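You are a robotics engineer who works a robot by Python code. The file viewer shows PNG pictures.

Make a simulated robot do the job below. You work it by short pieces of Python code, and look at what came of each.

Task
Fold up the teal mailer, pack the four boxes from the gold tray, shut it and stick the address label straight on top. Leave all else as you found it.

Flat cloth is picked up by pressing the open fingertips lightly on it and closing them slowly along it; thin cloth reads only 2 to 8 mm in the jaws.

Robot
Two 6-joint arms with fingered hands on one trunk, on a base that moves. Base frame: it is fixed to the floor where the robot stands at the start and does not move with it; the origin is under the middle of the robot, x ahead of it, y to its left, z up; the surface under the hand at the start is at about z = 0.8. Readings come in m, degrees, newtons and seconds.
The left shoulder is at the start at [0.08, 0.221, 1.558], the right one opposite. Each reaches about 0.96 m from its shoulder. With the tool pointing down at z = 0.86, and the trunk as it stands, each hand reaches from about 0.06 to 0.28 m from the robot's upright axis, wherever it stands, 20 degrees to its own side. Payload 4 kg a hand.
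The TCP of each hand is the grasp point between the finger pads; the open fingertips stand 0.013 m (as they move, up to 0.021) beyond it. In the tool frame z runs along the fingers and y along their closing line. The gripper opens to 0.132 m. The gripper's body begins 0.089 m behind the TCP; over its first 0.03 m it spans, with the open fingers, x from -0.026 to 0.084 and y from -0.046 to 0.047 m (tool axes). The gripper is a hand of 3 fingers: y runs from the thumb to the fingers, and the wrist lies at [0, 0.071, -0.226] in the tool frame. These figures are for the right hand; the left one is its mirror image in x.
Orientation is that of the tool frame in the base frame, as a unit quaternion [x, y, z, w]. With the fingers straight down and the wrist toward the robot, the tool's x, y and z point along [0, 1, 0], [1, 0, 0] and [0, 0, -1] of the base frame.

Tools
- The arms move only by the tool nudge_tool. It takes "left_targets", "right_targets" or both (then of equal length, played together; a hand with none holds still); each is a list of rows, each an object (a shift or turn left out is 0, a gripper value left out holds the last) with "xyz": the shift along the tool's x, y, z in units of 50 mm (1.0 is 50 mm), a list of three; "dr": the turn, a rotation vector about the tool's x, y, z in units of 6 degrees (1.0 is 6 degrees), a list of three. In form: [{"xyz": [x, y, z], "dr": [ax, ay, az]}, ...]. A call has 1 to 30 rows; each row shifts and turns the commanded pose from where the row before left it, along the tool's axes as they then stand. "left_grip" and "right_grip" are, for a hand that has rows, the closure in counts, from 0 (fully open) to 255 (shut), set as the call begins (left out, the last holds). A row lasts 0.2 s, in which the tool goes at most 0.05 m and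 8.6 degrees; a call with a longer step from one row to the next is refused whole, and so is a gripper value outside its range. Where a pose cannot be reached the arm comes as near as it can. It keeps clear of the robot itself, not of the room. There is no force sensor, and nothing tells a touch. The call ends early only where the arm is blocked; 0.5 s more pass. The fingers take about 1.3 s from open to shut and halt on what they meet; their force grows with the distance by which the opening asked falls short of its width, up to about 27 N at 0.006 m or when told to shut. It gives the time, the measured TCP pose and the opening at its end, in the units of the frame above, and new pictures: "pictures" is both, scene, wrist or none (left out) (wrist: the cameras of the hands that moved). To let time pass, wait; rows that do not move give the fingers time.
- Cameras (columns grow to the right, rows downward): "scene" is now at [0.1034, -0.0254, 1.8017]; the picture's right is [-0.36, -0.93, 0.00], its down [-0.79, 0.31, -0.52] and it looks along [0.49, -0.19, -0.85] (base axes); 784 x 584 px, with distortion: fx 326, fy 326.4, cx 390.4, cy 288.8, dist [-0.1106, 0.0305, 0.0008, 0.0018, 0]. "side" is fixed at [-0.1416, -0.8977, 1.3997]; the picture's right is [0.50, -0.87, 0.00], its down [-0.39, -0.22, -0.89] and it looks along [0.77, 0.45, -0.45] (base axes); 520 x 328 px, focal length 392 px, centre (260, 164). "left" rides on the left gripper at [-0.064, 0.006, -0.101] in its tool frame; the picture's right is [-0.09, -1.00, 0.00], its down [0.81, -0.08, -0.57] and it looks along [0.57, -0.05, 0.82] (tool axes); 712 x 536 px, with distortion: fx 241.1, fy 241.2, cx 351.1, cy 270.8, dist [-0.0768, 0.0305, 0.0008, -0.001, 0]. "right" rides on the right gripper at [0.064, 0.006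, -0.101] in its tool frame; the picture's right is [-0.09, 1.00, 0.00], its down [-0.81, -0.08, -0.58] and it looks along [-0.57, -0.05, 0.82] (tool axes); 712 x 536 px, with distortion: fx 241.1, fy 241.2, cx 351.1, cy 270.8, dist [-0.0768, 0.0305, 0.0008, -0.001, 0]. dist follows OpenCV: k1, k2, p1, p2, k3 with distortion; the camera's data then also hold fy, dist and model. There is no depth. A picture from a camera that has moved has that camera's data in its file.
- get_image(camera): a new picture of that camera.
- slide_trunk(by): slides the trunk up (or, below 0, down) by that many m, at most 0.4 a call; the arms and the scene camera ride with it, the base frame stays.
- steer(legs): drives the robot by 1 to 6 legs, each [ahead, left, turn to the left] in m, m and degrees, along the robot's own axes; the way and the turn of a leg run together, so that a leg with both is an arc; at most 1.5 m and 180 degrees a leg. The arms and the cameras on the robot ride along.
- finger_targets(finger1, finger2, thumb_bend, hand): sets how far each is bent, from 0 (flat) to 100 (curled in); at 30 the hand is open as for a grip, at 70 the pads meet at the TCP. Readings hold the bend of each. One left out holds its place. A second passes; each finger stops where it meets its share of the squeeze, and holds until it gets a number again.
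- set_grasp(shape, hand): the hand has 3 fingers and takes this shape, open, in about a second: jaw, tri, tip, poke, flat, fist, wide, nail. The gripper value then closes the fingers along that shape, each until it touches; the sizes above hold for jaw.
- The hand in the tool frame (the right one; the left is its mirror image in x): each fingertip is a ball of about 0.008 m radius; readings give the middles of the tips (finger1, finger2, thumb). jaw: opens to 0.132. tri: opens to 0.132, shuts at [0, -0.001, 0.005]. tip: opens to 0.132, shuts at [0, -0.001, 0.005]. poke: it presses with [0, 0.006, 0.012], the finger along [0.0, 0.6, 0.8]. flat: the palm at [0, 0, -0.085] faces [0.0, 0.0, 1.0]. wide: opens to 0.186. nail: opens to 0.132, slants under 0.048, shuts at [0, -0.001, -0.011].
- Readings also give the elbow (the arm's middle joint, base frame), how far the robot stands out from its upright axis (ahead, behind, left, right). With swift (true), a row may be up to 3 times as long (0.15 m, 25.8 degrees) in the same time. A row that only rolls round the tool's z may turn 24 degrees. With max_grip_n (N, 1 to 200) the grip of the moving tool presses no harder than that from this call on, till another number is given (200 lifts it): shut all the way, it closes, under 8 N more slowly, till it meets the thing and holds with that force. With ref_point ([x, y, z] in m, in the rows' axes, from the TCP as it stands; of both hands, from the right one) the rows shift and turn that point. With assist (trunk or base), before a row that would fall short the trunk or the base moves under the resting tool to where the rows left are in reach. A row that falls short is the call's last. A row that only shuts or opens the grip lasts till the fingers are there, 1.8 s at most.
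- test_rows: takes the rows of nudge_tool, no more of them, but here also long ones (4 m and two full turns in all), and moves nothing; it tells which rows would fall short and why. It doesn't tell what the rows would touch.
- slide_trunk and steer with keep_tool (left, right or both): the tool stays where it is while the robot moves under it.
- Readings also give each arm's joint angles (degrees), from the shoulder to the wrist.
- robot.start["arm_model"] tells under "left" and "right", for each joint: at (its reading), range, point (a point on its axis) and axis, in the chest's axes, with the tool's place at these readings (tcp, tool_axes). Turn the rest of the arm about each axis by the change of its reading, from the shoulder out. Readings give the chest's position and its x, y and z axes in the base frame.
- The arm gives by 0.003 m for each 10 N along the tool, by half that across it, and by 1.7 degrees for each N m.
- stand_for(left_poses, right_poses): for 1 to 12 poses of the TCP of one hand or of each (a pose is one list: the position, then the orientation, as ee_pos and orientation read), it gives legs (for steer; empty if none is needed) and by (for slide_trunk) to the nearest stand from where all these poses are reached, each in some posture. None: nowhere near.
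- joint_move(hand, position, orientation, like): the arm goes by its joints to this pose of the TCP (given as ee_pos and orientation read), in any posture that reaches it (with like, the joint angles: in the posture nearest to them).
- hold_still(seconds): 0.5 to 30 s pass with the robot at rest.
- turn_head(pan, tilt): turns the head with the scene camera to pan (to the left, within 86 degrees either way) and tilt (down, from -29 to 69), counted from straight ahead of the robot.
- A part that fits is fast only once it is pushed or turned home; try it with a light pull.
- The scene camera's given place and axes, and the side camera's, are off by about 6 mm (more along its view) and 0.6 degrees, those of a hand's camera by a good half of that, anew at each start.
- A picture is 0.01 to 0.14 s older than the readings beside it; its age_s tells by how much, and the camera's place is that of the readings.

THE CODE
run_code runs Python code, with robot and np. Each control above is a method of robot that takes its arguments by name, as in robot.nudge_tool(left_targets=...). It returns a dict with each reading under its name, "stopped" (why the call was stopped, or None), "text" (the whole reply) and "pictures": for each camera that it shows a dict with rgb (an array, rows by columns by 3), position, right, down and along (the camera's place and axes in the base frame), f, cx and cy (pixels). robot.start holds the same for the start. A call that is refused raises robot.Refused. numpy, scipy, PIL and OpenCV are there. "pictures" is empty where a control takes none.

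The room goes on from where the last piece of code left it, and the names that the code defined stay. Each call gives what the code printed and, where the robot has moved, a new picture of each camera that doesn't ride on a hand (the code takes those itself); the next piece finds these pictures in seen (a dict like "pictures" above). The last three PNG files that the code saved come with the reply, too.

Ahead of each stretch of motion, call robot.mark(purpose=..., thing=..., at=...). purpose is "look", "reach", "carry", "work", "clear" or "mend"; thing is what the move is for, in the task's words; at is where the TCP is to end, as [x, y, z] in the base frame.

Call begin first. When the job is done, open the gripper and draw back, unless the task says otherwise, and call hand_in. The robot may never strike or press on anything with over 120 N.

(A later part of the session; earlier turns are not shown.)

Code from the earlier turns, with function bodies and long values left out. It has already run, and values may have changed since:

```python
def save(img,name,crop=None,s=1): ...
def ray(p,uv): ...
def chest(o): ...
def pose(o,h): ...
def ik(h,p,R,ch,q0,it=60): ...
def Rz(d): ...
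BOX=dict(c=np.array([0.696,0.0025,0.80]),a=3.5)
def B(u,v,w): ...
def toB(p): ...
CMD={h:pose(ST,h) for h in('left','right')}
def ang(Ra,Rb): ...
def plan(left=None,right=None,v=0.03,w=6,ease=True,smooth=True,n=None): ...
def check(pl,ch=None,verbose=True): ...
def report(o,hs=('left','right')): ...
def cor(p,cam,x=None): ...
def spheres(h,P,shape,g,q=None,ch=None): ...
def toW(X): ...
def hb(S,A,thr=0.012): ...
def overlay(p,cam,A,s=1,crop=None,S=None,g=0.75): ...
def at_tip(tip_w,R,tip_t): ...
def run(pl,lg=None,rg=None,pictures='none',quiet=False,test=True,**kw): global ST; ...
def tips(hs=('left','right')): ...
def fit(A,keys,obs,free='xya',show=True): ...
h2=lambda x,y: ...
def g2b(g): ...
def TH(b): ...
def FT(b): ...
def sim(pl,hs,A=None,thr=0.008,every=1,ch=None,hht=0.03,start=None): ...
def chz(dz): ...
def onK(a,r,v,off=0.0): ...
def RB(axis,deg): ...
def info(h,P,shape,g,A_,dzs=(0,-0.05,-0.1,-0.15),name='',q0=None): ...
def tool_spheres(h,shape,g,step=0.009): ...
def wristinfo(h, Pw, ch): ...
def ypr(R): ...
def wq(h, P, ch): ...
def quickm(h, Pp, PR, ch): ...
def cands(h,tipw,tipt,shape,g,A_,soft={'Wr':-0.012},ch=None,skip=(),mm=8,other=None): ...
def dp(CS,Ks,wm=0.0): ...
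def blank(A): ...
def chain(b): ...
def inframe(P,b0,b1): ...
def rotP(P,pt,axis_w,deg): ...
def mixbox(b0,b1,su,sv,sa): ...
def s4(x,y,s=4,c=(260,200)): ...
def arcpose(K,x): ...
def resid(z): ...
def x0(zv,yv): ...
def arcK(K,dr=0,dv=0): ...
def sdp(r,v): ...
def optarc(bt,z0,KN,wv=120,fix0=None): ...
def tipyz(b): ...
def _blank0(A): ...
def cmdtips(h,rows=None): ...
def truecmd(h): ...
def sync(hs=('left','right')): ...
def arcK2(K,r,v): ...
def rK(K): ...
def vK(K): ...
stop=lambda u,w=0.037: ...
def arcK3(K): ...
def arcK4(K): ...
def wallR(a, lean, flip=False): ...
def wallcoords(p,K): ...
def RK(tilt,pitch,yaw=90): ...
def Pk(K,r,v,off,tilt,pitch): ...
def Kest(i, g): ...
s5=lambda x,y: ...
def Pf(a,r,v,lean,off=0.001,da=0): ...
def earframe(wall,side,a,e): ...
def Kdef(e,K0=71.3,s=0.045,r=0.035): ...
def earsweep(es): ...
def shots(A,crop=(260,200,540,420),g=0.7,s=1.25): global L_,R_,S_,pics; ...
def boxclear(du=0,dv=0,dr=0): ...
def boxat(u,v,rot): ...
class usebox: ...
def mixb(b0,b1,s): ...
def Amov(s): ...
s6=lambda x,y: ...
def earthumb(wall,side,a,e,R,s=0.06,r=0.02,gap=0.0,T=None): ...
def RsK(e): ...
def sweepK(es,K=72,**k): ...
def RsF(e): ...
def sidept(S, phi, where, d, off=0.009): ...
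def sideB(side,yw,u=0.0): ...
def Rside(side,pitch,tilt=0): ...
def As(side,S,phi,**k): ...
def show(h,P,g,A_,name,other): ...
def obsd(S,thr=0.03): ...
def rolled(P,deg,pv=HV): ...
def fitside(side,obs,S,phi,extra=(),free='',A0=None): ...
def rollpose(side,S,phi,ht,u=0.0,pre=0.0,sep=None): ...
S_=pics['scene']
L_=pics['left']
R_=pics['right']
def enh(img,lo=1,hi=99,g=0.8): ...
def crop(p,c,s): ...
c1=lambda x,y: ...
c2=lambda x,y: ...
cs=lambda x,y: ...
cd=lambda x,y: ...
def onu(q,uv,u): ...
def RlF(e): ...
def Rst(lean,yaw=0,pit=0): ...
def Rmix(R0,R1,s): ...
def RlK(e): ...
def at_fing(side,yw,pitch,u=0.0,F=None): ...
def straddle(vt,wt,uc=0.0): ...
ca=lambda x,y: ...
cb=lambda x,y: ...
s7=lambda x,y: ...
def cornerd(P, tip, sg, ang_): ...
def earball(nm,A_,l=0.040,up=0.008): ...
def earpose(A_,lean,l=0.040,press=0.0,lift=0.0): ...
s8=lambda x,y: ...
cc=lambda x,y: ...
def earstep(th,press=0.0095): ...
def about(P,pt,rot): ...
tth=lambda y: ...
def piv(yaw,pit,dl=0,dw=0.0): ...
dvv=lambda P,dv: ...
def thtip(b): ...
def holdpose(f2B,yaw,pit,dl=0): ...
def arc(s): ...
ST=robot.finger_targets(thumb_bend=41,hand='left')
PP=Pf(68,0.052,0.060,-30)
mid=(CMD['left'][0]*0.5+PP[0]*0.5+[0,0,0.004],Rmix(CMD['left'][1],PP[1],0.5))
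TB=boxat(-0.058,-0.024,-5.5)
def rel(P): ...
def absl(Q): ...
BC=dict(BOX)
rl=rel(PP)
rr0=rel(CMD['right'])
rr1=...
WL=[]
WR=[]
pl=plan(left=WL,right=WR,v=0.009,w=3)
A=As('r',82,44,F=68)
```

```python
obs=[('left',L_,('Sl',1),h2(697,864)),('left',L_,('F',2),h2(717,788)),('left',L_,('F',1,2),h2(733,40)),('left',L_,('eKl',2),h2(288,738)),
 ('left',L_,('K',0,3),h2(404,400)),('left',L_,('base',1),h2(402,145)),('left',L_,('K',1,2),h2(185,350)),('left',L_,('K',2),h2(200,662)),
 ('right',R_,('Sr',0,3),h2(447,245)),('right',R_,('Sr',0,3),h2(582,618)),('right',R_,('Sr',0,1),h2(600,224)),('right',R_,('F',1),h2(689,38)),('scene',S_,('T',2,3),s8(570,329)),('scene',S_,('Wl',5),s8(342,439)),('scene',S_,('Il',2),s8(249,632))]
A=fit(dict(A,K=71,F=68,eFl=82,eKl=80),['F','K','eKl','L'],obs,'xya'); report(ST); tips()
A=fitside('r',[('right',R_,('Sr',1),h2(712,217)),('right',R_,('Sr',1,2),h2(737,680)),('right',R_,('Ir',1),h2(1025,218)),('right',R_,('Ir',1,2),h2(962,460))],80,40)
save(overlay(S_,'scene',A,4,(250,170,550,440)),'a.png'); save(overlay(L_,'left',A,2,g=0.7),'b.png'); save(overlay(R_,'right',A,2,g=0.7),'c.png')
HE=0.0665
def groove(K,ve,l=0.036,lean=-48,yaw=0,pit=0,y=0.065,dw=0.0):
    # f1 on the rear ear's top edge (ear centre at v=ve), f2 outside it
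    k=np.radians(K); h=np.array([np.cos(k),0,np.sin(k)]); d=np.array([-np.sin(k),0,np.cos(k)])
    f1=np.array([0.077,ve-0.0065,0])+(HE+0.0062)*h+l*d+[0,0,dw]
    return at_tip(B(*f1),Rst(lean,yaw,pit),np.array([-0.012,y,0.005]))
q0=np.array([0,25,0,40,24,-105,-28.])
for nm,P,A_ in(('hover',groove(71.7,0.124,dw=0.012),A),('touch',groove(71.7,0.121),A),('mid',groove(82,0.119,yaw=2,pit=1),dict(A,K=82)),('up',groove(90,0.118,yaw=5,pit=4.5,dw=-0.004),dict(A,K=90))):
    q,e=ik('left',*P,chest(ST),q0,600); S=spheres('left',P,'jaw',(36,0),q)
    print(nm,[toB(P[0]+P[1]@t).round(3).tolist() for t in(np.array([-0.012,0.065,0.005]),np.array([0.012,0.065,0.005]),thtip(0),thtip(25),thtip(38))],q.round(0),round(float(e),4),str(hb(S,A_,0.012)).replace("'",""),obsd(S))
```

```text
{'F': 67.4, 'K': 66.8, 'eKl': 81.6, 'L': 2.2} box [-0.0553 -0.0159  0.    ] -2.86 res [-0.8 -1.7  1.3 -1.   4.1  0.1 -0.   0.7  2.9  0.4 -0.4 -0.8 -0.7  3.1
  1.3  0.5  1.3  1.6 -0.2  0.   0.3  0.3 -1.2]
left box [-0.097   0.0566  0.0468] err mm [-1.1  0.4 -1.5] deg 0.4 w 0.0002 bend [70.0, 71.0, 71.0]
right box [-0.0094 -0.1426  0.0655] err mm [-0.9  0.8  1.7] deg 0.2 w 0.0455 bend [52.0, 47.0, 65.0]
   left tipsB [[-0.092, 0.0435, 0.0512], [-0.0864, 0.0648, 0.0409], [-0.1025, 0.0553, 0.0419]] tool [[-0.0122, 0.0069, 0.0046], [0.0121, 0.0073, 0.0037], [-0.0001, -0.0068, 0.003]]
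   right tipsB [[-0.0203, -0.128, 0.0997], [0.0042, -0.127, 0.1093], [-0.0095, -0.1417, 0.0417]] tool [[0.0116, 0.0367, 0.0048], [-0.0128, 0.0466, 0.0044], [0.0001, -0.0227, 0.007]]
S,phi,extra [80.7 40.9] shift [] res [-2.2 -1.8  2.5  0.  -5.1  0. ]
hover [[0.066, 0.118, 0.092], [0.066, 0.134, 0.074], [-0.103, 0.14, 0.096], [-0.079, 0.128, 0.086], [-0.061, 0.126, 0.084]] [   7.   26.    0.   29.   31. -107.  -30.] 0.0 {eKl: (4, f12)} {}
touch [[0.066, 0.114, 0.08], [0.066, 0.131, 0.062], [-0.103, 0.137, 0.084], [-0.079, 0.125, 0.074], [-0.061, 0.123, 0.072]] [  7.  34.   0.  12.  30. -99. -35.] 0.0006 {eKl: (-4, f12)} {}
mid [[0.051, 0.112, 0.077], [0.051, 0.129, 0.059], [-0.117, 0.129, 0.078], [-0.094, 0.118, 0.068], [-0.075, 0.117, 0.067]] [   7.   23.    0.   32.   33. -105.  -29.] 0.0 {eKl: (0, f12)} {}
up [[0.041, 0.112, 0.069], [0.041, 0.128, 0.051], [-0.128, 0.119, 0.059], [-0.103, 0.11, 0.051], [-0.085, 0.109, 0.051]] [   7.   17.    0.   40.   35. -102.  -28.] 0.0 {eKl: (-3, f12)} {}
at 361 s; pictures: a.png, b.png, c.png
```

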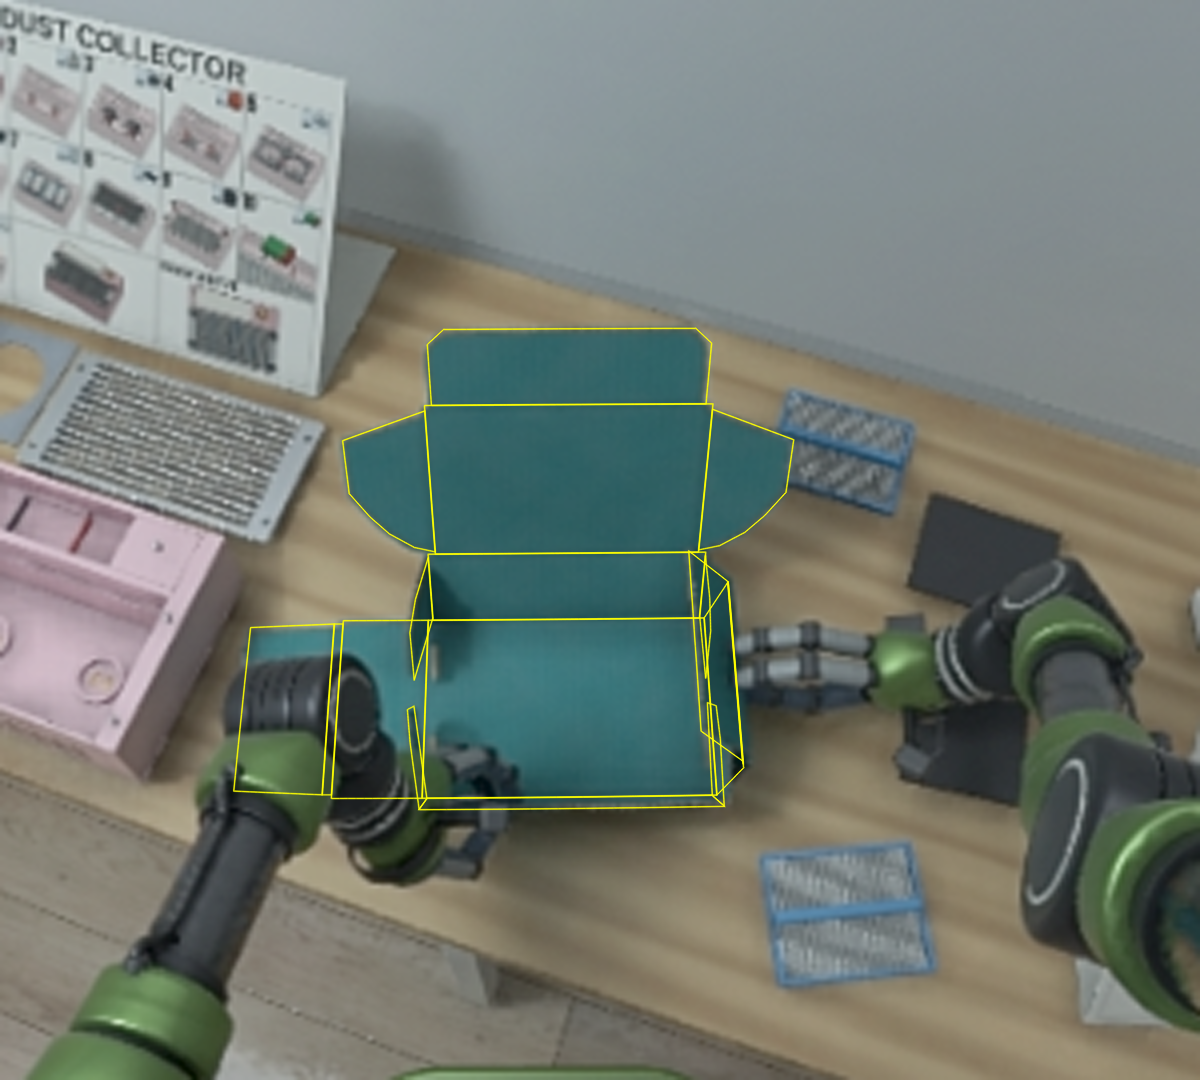

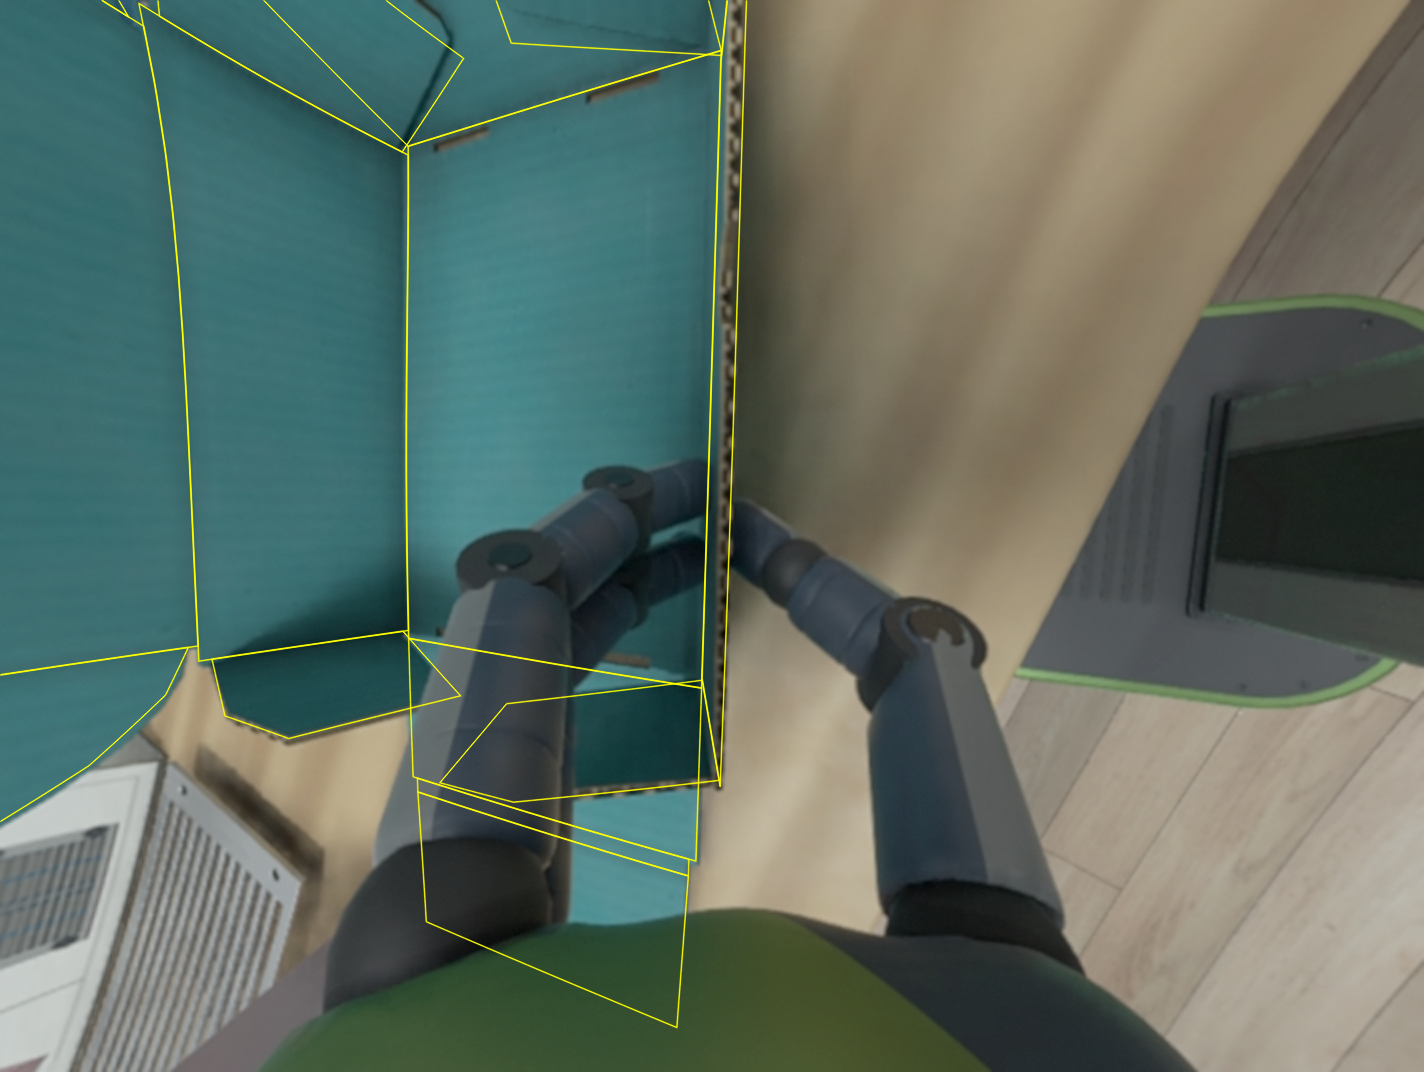

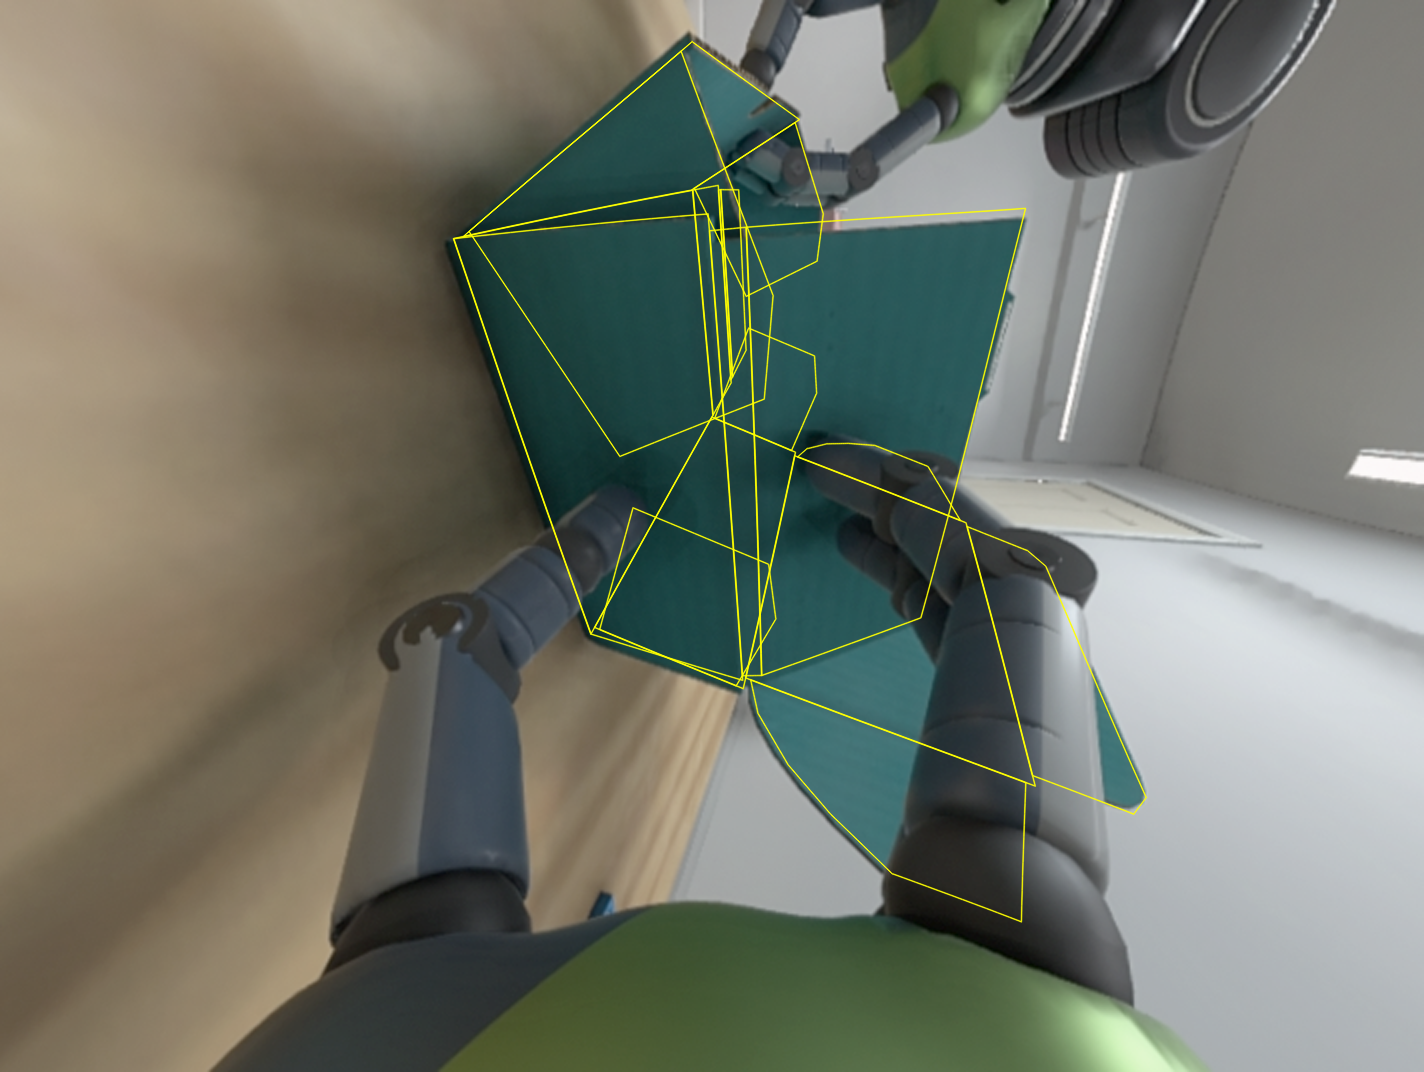

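```python
A.update(eFl=82)
H=groove(67,0.1245,l=0.040,lean=-47,pit=1.5,dw=0.022)
P0=CMD['left']; up=Rz(BOX['a'])@np.array([-0.37,0,0.93])
W=[(P0[0]+0.004*up,P0[1]),(P0[0]+0.045*up+Rz(BOX['a'])@[0.012,0.008,0],Rmix(P0[1],H[1],0.2)),(B(-0.05,0.095,0.110),Rmix(P0[1],H[1],0.6)),H]
pl=plan(left=W,v=0.02,w=5); pl={'left':[P0]+pl['left']}
sim(pl,{'left':('jaw',255,33),'right':('jaw',0,(47,64))},A,0.012,1)
```

```text
left rows 11 min margin 2 max err 0.0001 max joint step 10 end q [   7.   22.    0.   40.   32. -111.  -27.]
0  L{F: (10, th2)}
8  L{eKl: (12, f22)}
9  L{eFl: (10, th2), eKl: (6, f22)}
10  L{eFl: (6, th2), eKl: (9, f22)}
at 361 s; pictures: none, as the robot has not moved
```

```python
robot.mark(purpose='reach',thing='rear left ear of the teal mailer',at=H[0].round(3).tolist())
run(pl,lg=33,quiet=True); ST=robot.finger_targets(finger1=36,finger2=36,thumb_bend=0,hand='left')
shots(A,(250,170,550,440)); report(ST); tips()
```

```text
left box [0.0034 0.1307 0.0978] err mm [-0.4  0.9  0.3] deg 0.1 w 0.1532 bend [36.0, 36.0, 2.0]
right box [-0.0092 -0.1425  0.0653] err mm [-0.7  0.9  1.5] deg 0.2 w 0.0455 bend [52.0, 47.0, 65.0]
   left tipsB [[0.0666, 0.1186, 0.1045], [0.067, 0.1354, 0.0876], [-0.0995, 0.1403, 0.1048]] tool [[-0.0121, 0.0634, 0.0053], [0.0117, 0.0634, 0.0046], [-0.0004, -0.1027, -0.0136]]
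   right tipsB [[-0.0201, -0.1279, 0.0995], [0.0044, -0.127, 0.1092], [-0.0093, -0.1416, 0.0415]] tool [[0.0116, 0.0367, 0.0048], [-0.0128, 0.0466, 0.0044], [0.0001, -0.0227, 0.007]]
at 367 s; pictures: scene, side, a.png, b.png, c.png
```

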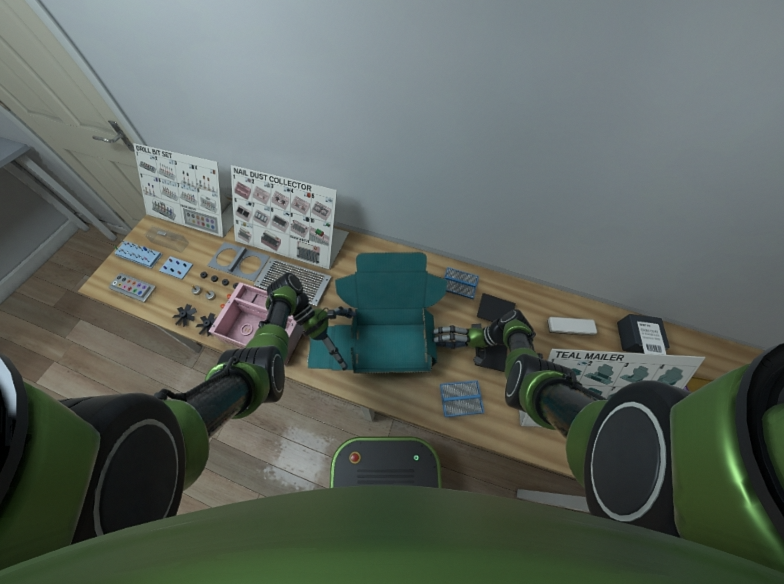

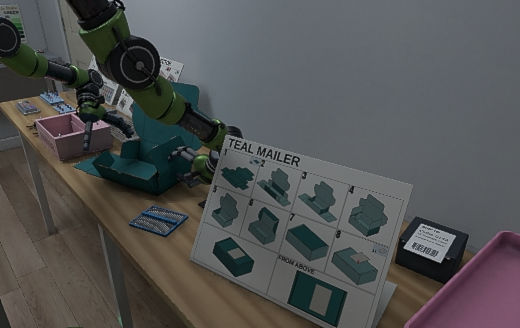

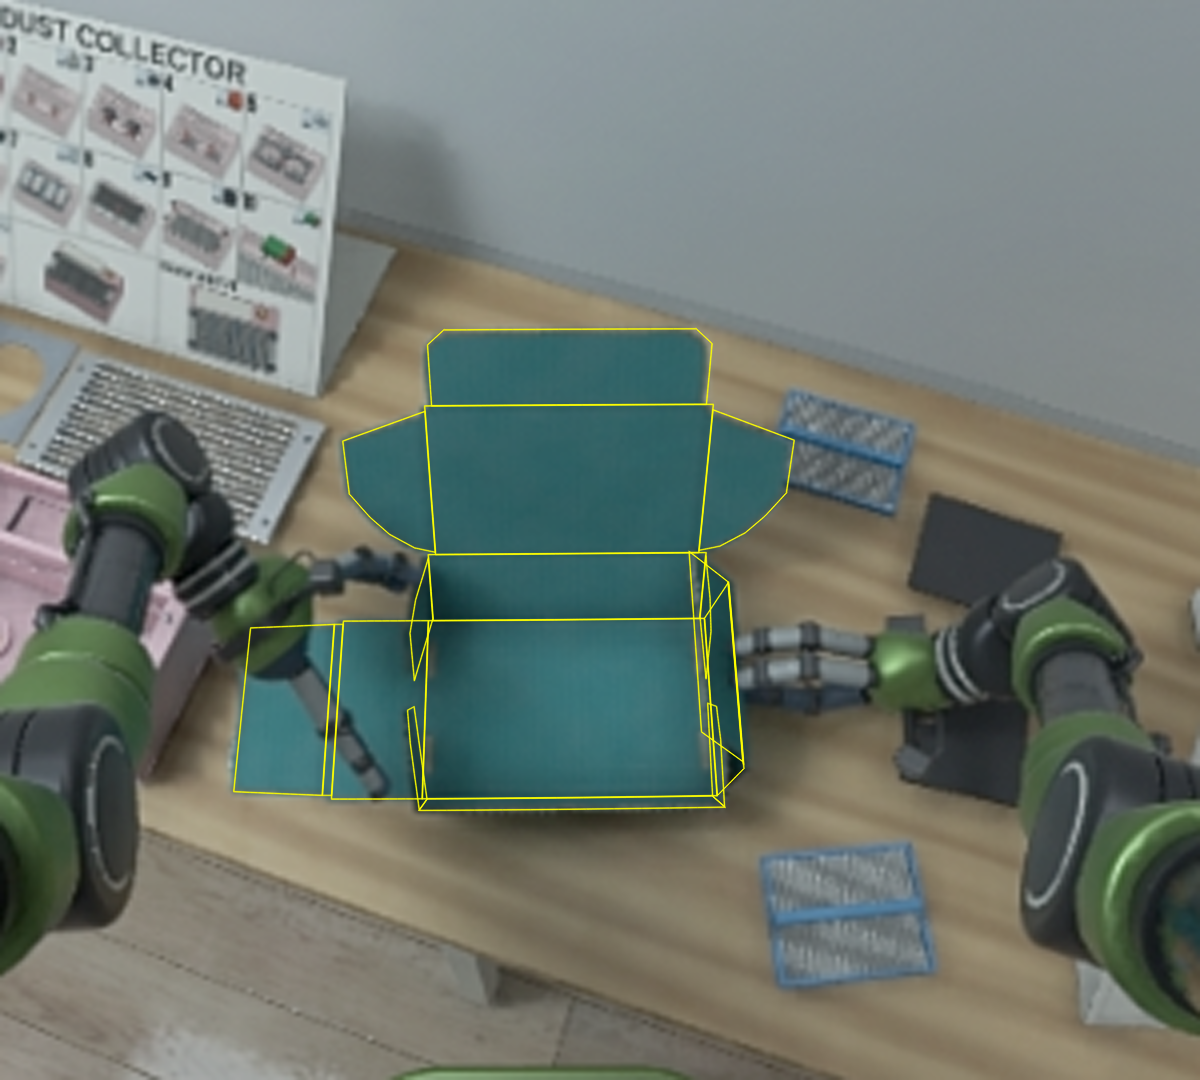

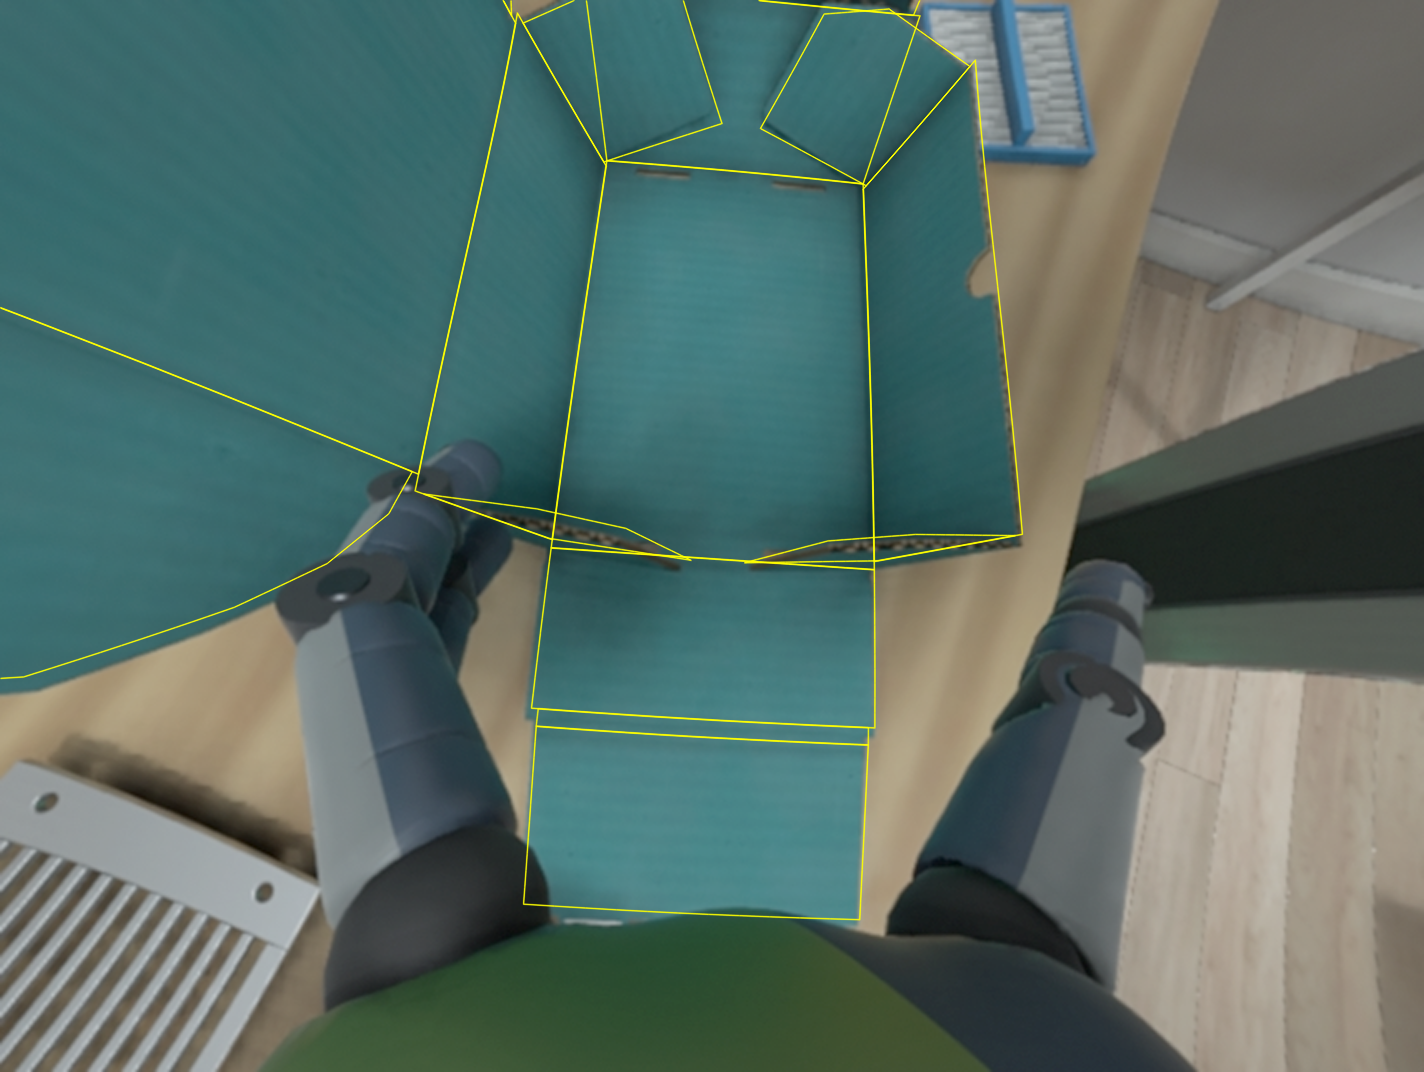

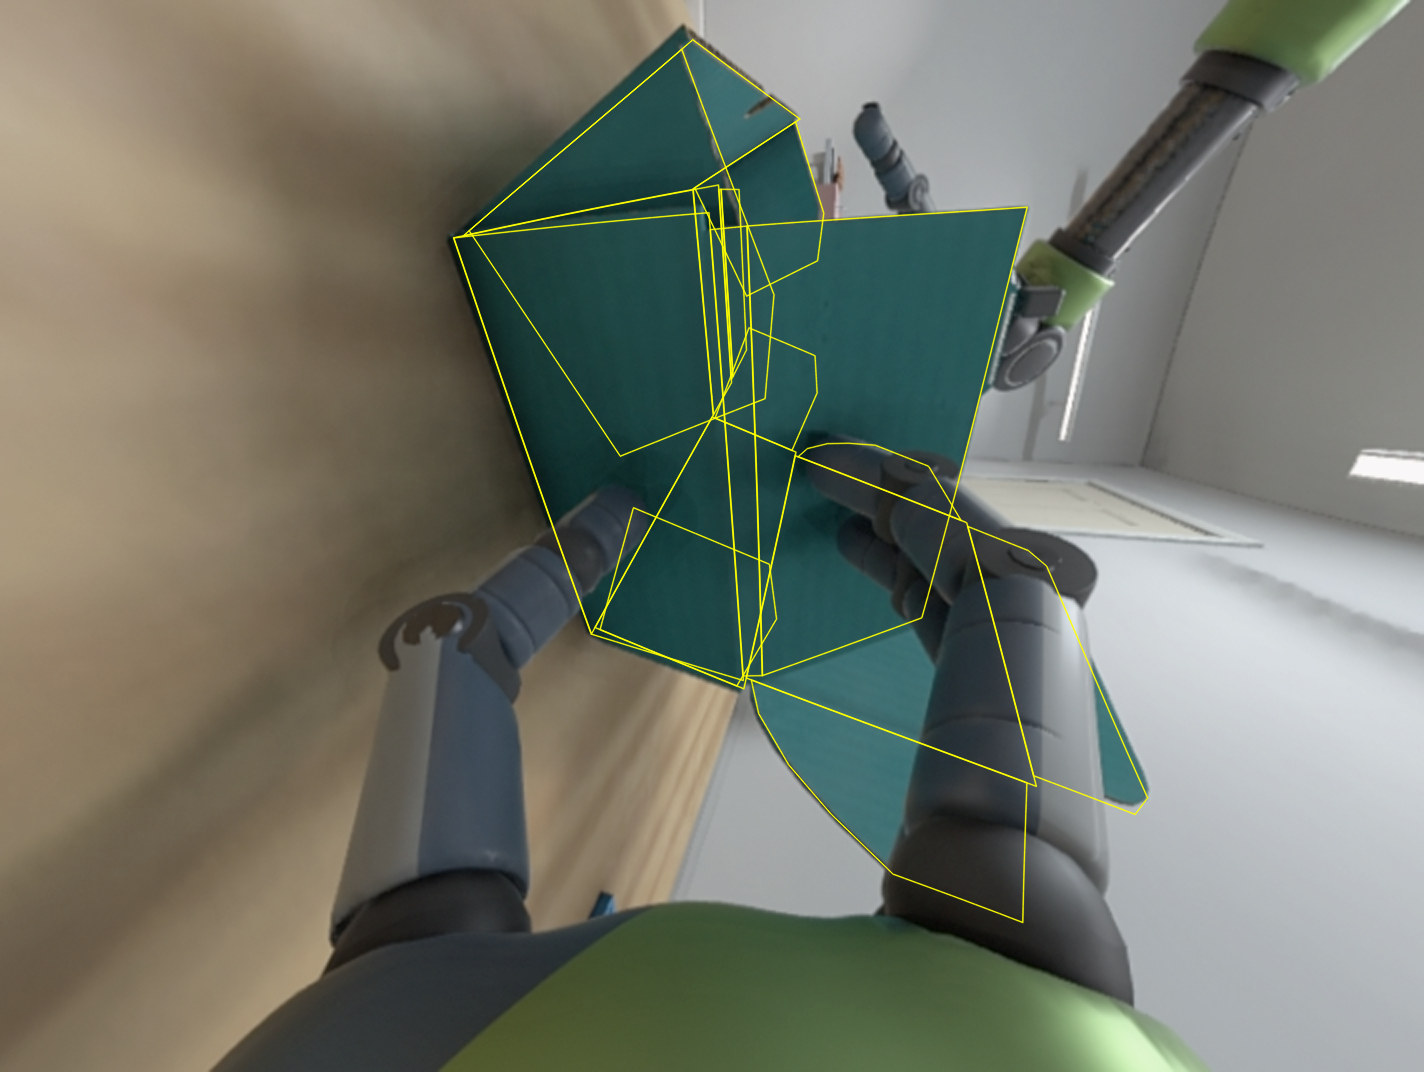

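```python
q=cor(L_,'left')
for uv in((500,518),(560,529),(615,541),(900,545),(1000,544)):
    t,v=ray(q,[h2(*uv)]); print(toB(t+v[0]*(BOX['c'][2]+0.076-t[2])/v[0][2]).round(4))
obs=[('left',L_,('Sl',1),h2(874,734)),('left',L_,('Sl',2),h2(527,717)),('left',L_,('F',1,2),h2(1018,520)),('left',L_,('F',1,2),h2(978,100)),('left',L_,('eKl',1),h2(679,565)),('left',L_,('eFl',1),h2(751,566)),('left',L_,('base',0),h2(865,187)),('left',L_,('base',1),h2(605,164)),
 ('right',R_,('Sr',0,3),h2(449,240)),('right',R_,('Sr',0,3),h2(590,632)),('right',R_,('Sr',0,1),h2(600,217)),('scene',S_,('T',2,3),s8(570,329)),('scene',S_,('Wl',5),s8(342,439))]
A=fit(A,['F','K','eKl','eFl'],obs,'xya')
W=[groove(67,0.1255,l=0.040,lean=-47,pit=1.5,dw=0.008),groove(67,0.122,l=0.040,lean=-47,pit=1.5,dw=-0.003)]
pl=plan(left=W,v=0.006,w=3)
sim(pl,{'left':('jaw',0,(36,0)),'right':('jaw',0,(47,64))},A,0.010,1); print(earball('eKl',A,0.04))
```

```text
[0.0719 0.1231 0.076 ]
[0.0526 0.1253 0.076 ]
[0.0351 0.1279 0.076 ]
[-0.0557  0.1229  0.076 ]
[-0.0901  0.1201  0.076 ]
{'F': 65.4, 'K': 65.6, 'eKl': 81.0, 'eFl': 82.2} box [-0.0551 -0.0137  0.    ] -3.11 res [-0.9 -0.4  0.7 -2.6  1.9  1.1  3.7  0.4 -2.7  0.1 -0.8 -0.1  0.8 -0.7
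  4.2  1.4 -0.8 -1.2 -0.3 -0.7]
left rows 5 min margin 5 max err 0.0002 max joint step 5 end q [   7.   31.    0.   20.   30. -101.  -33.]
0  L{eKl: (6, f22)}
1  L{eKl: (6, f12)}
2  L{eKl: (1, f12)}
3  L{eKl: (-3, f12)}
4  L{eKl: (-4, f12)}
[0.07345665 0.12122417 0.08725842]
at 367 s; pictures: none, as the robot has not moved
```

```python
run(pl,quiet=True); shots(A,(250,170,550,440)); report(ST); tips()
p,R=pose(ST,'left'); T_=np.array([p+R@np.array(t) for t in ST['left_fingertips']]); save(overlay(L_,'left',None,6,(180,200,380,330),S=(T_,np.full(3,0.008)),g=0.55),'c.png')
```

```text
left box [0.0044 0.1274 0.0707] err mm [ 0.6  0.1 -1.8] deg 0.4 w 0.1547 bend [36.0, 36.0, 3.0]
right box [-0.0089 -0.1446  0.0653] err mm [-0.9  1.   1.5] deg 0.2 w 0.0455 bend [52.0, 47.0, 65.0]
   left tipsB [[0.0676, 0.1156, 0.0778], [0.07, 0.1326, 0.0605], [-0.0999, 0.1382, 0.0776]] tool [[-0.0121, 0.0634, 0.0053], [0.0122, 0.0653, 0.0047], [0.0002, -0.104, -0.0151]]
   right tipsB [[-0.0198, -0.1301, 0.0995], [0.0046, -0.129, 0.1092], [-0.009, -0.1437, 0.0415]] tool [[0.0116, 0.0367, 0.0048], [-0.0128, 0.0466, 0.0044], [0.0001, -0.0227, 0.007]]
at 369 s; pictures: scene, side, a.png, b.png, c.png
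```

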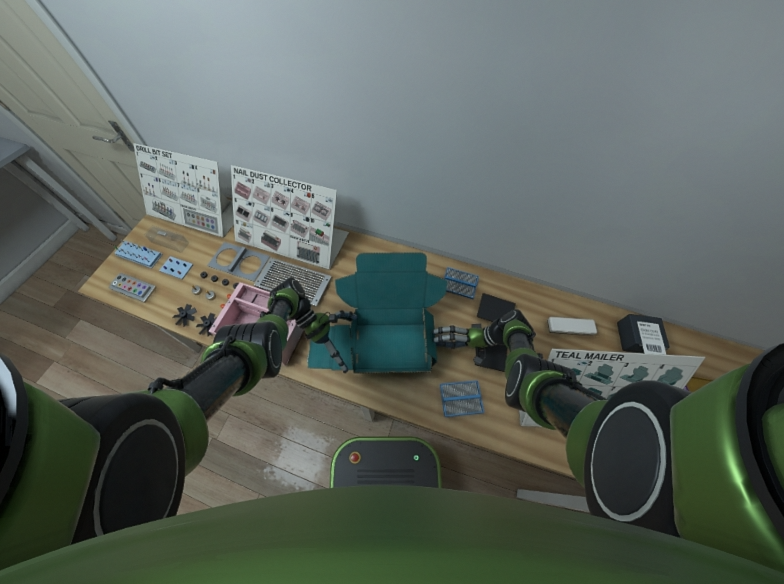

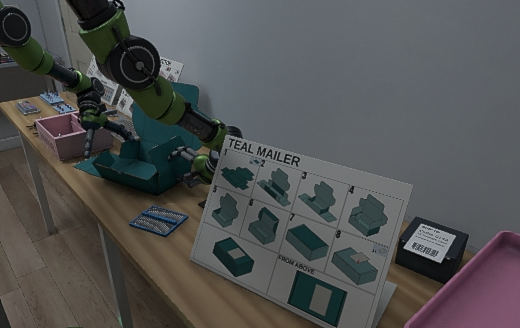

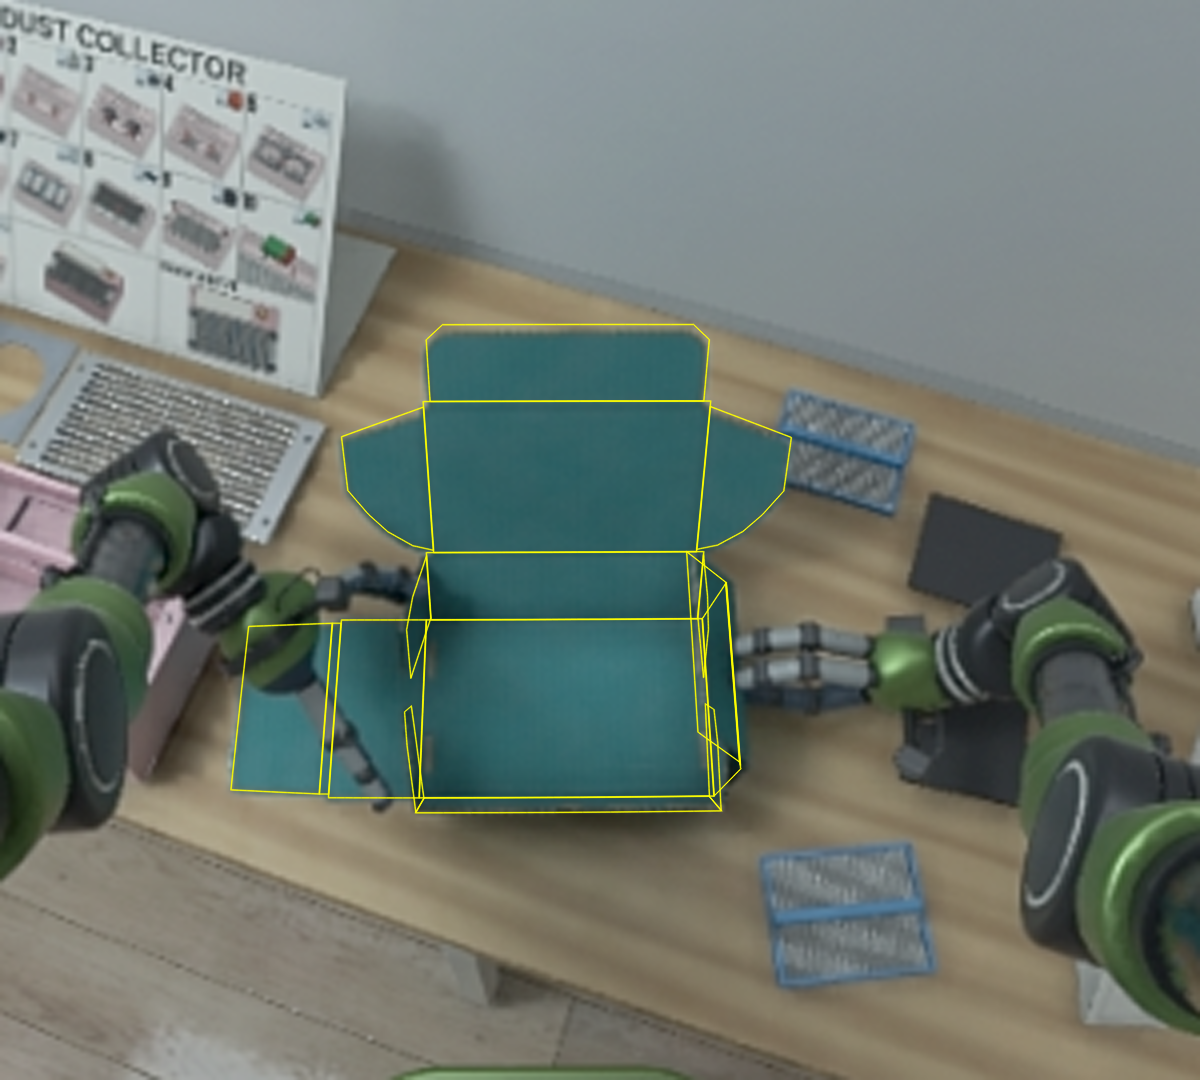

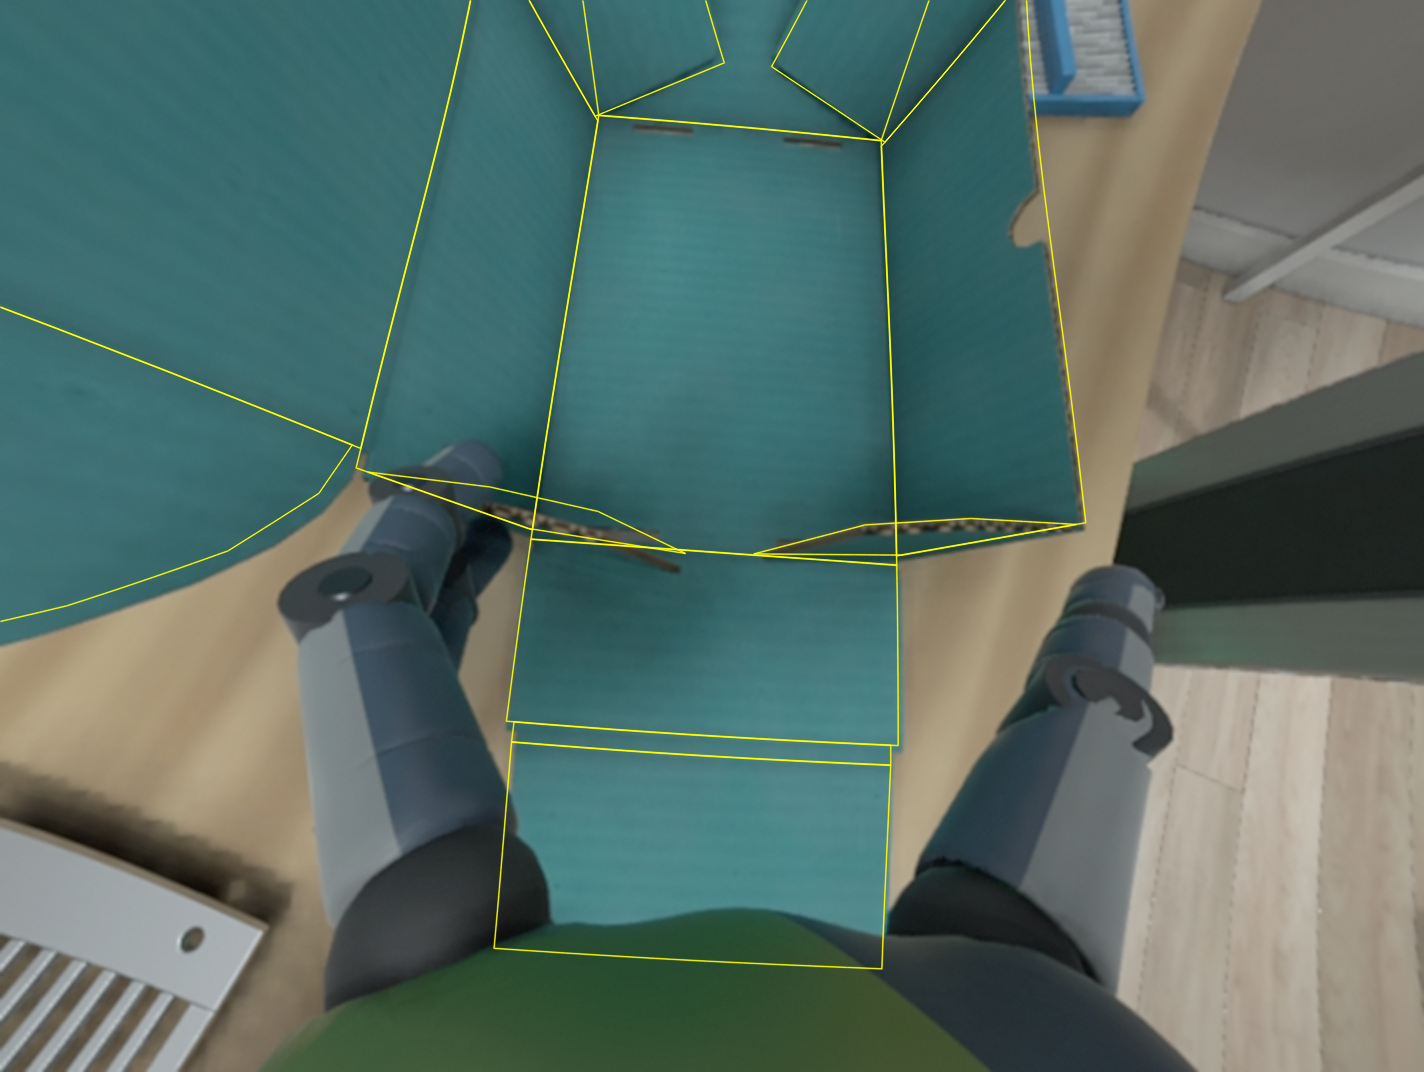

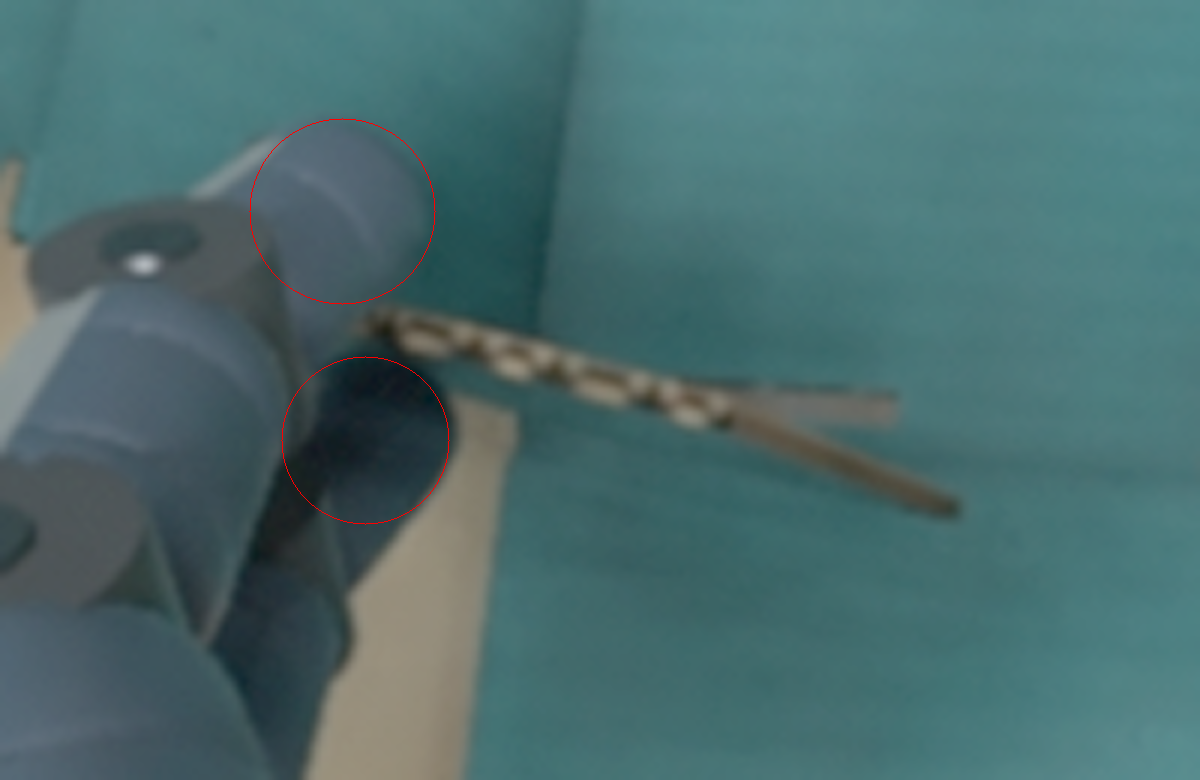

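```python
G=lambda K,ve,yaw,pit,dw=-0.004,lean=-48:groove(K,ve,l=0.040,lean=lean,yaw=yaw,pit=pit,dw=dw)
W=[G(68,0.119,0,1.5),G(74,0.1178,0.7,1.5),G(81,0.117,2,2)]
pl=plan(left=W,v=0.004,w=2); sim(pl,{'left':('jaw',0,(36,0)),'right':('jaw',0,(47,64))},lambda s:dict(A,K=66+14*s,eKl=88),0.010,1)
robot.mark(purpose='work',thing='rear left ear and back wall of the teal mailer',at=W[-1][0].round(3).tolist())
run(pl,quiet=True); shots(dict(A,K=80,eKl=88),(250,170,550,440)); report(ST); tips()
```

```text
left rows 7 min margin 0 max err 1.3023 max joint step 132 end q [   0.  124.    0.    2.  104. -115. -172.]
0  L{eKl: (-6, f12)}
1  L{eKl: (-5, f12)}
2  L{eKl: (-5, f12)}
3  L{eKl: (-5, f12)}
4  L{eKl: (-5, f12)}
5  L{eKl: (-5, f12)}
6  L{eKl: (-5, f12)}
left box [-0.0144  0.1203  0.066 ] err mm [ 1.9  0.4 -0.3] deg 0.3 w 0.1584 bend [34.0, 35.0, 4.0]
right box [-0.0088 -0.1446  0.0653] err mm [-0.8  1.   1.5] deg 0.4 w 0.0455 bend [52.0, 47.0, 65.0]
   left tipsB [[0.0538, 0.112, 0.0742], [0.0504, 0.1281, 0.056], [-0.119, 0.1279, 0.0721]] tool [[-0.0115, 0.0681, 0.0041], [0.0128, 0.0646, 0.0043], [0.0002, -0.104, -0.0151]]
   right tipsB [[-0.0197, -0.13, 0.0995], [0.0048, -0.1291, 0.1092], [-0.0089, -0.1437, 0.0415]] tool [[0.0116, 0.0367, 0.0048], [-0.0128, 0.0466, 0.0044], [0.0001, -0.0227, 0.007]]
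at 371 s; pictures: scene, side, a.png, b.png, c.png
```

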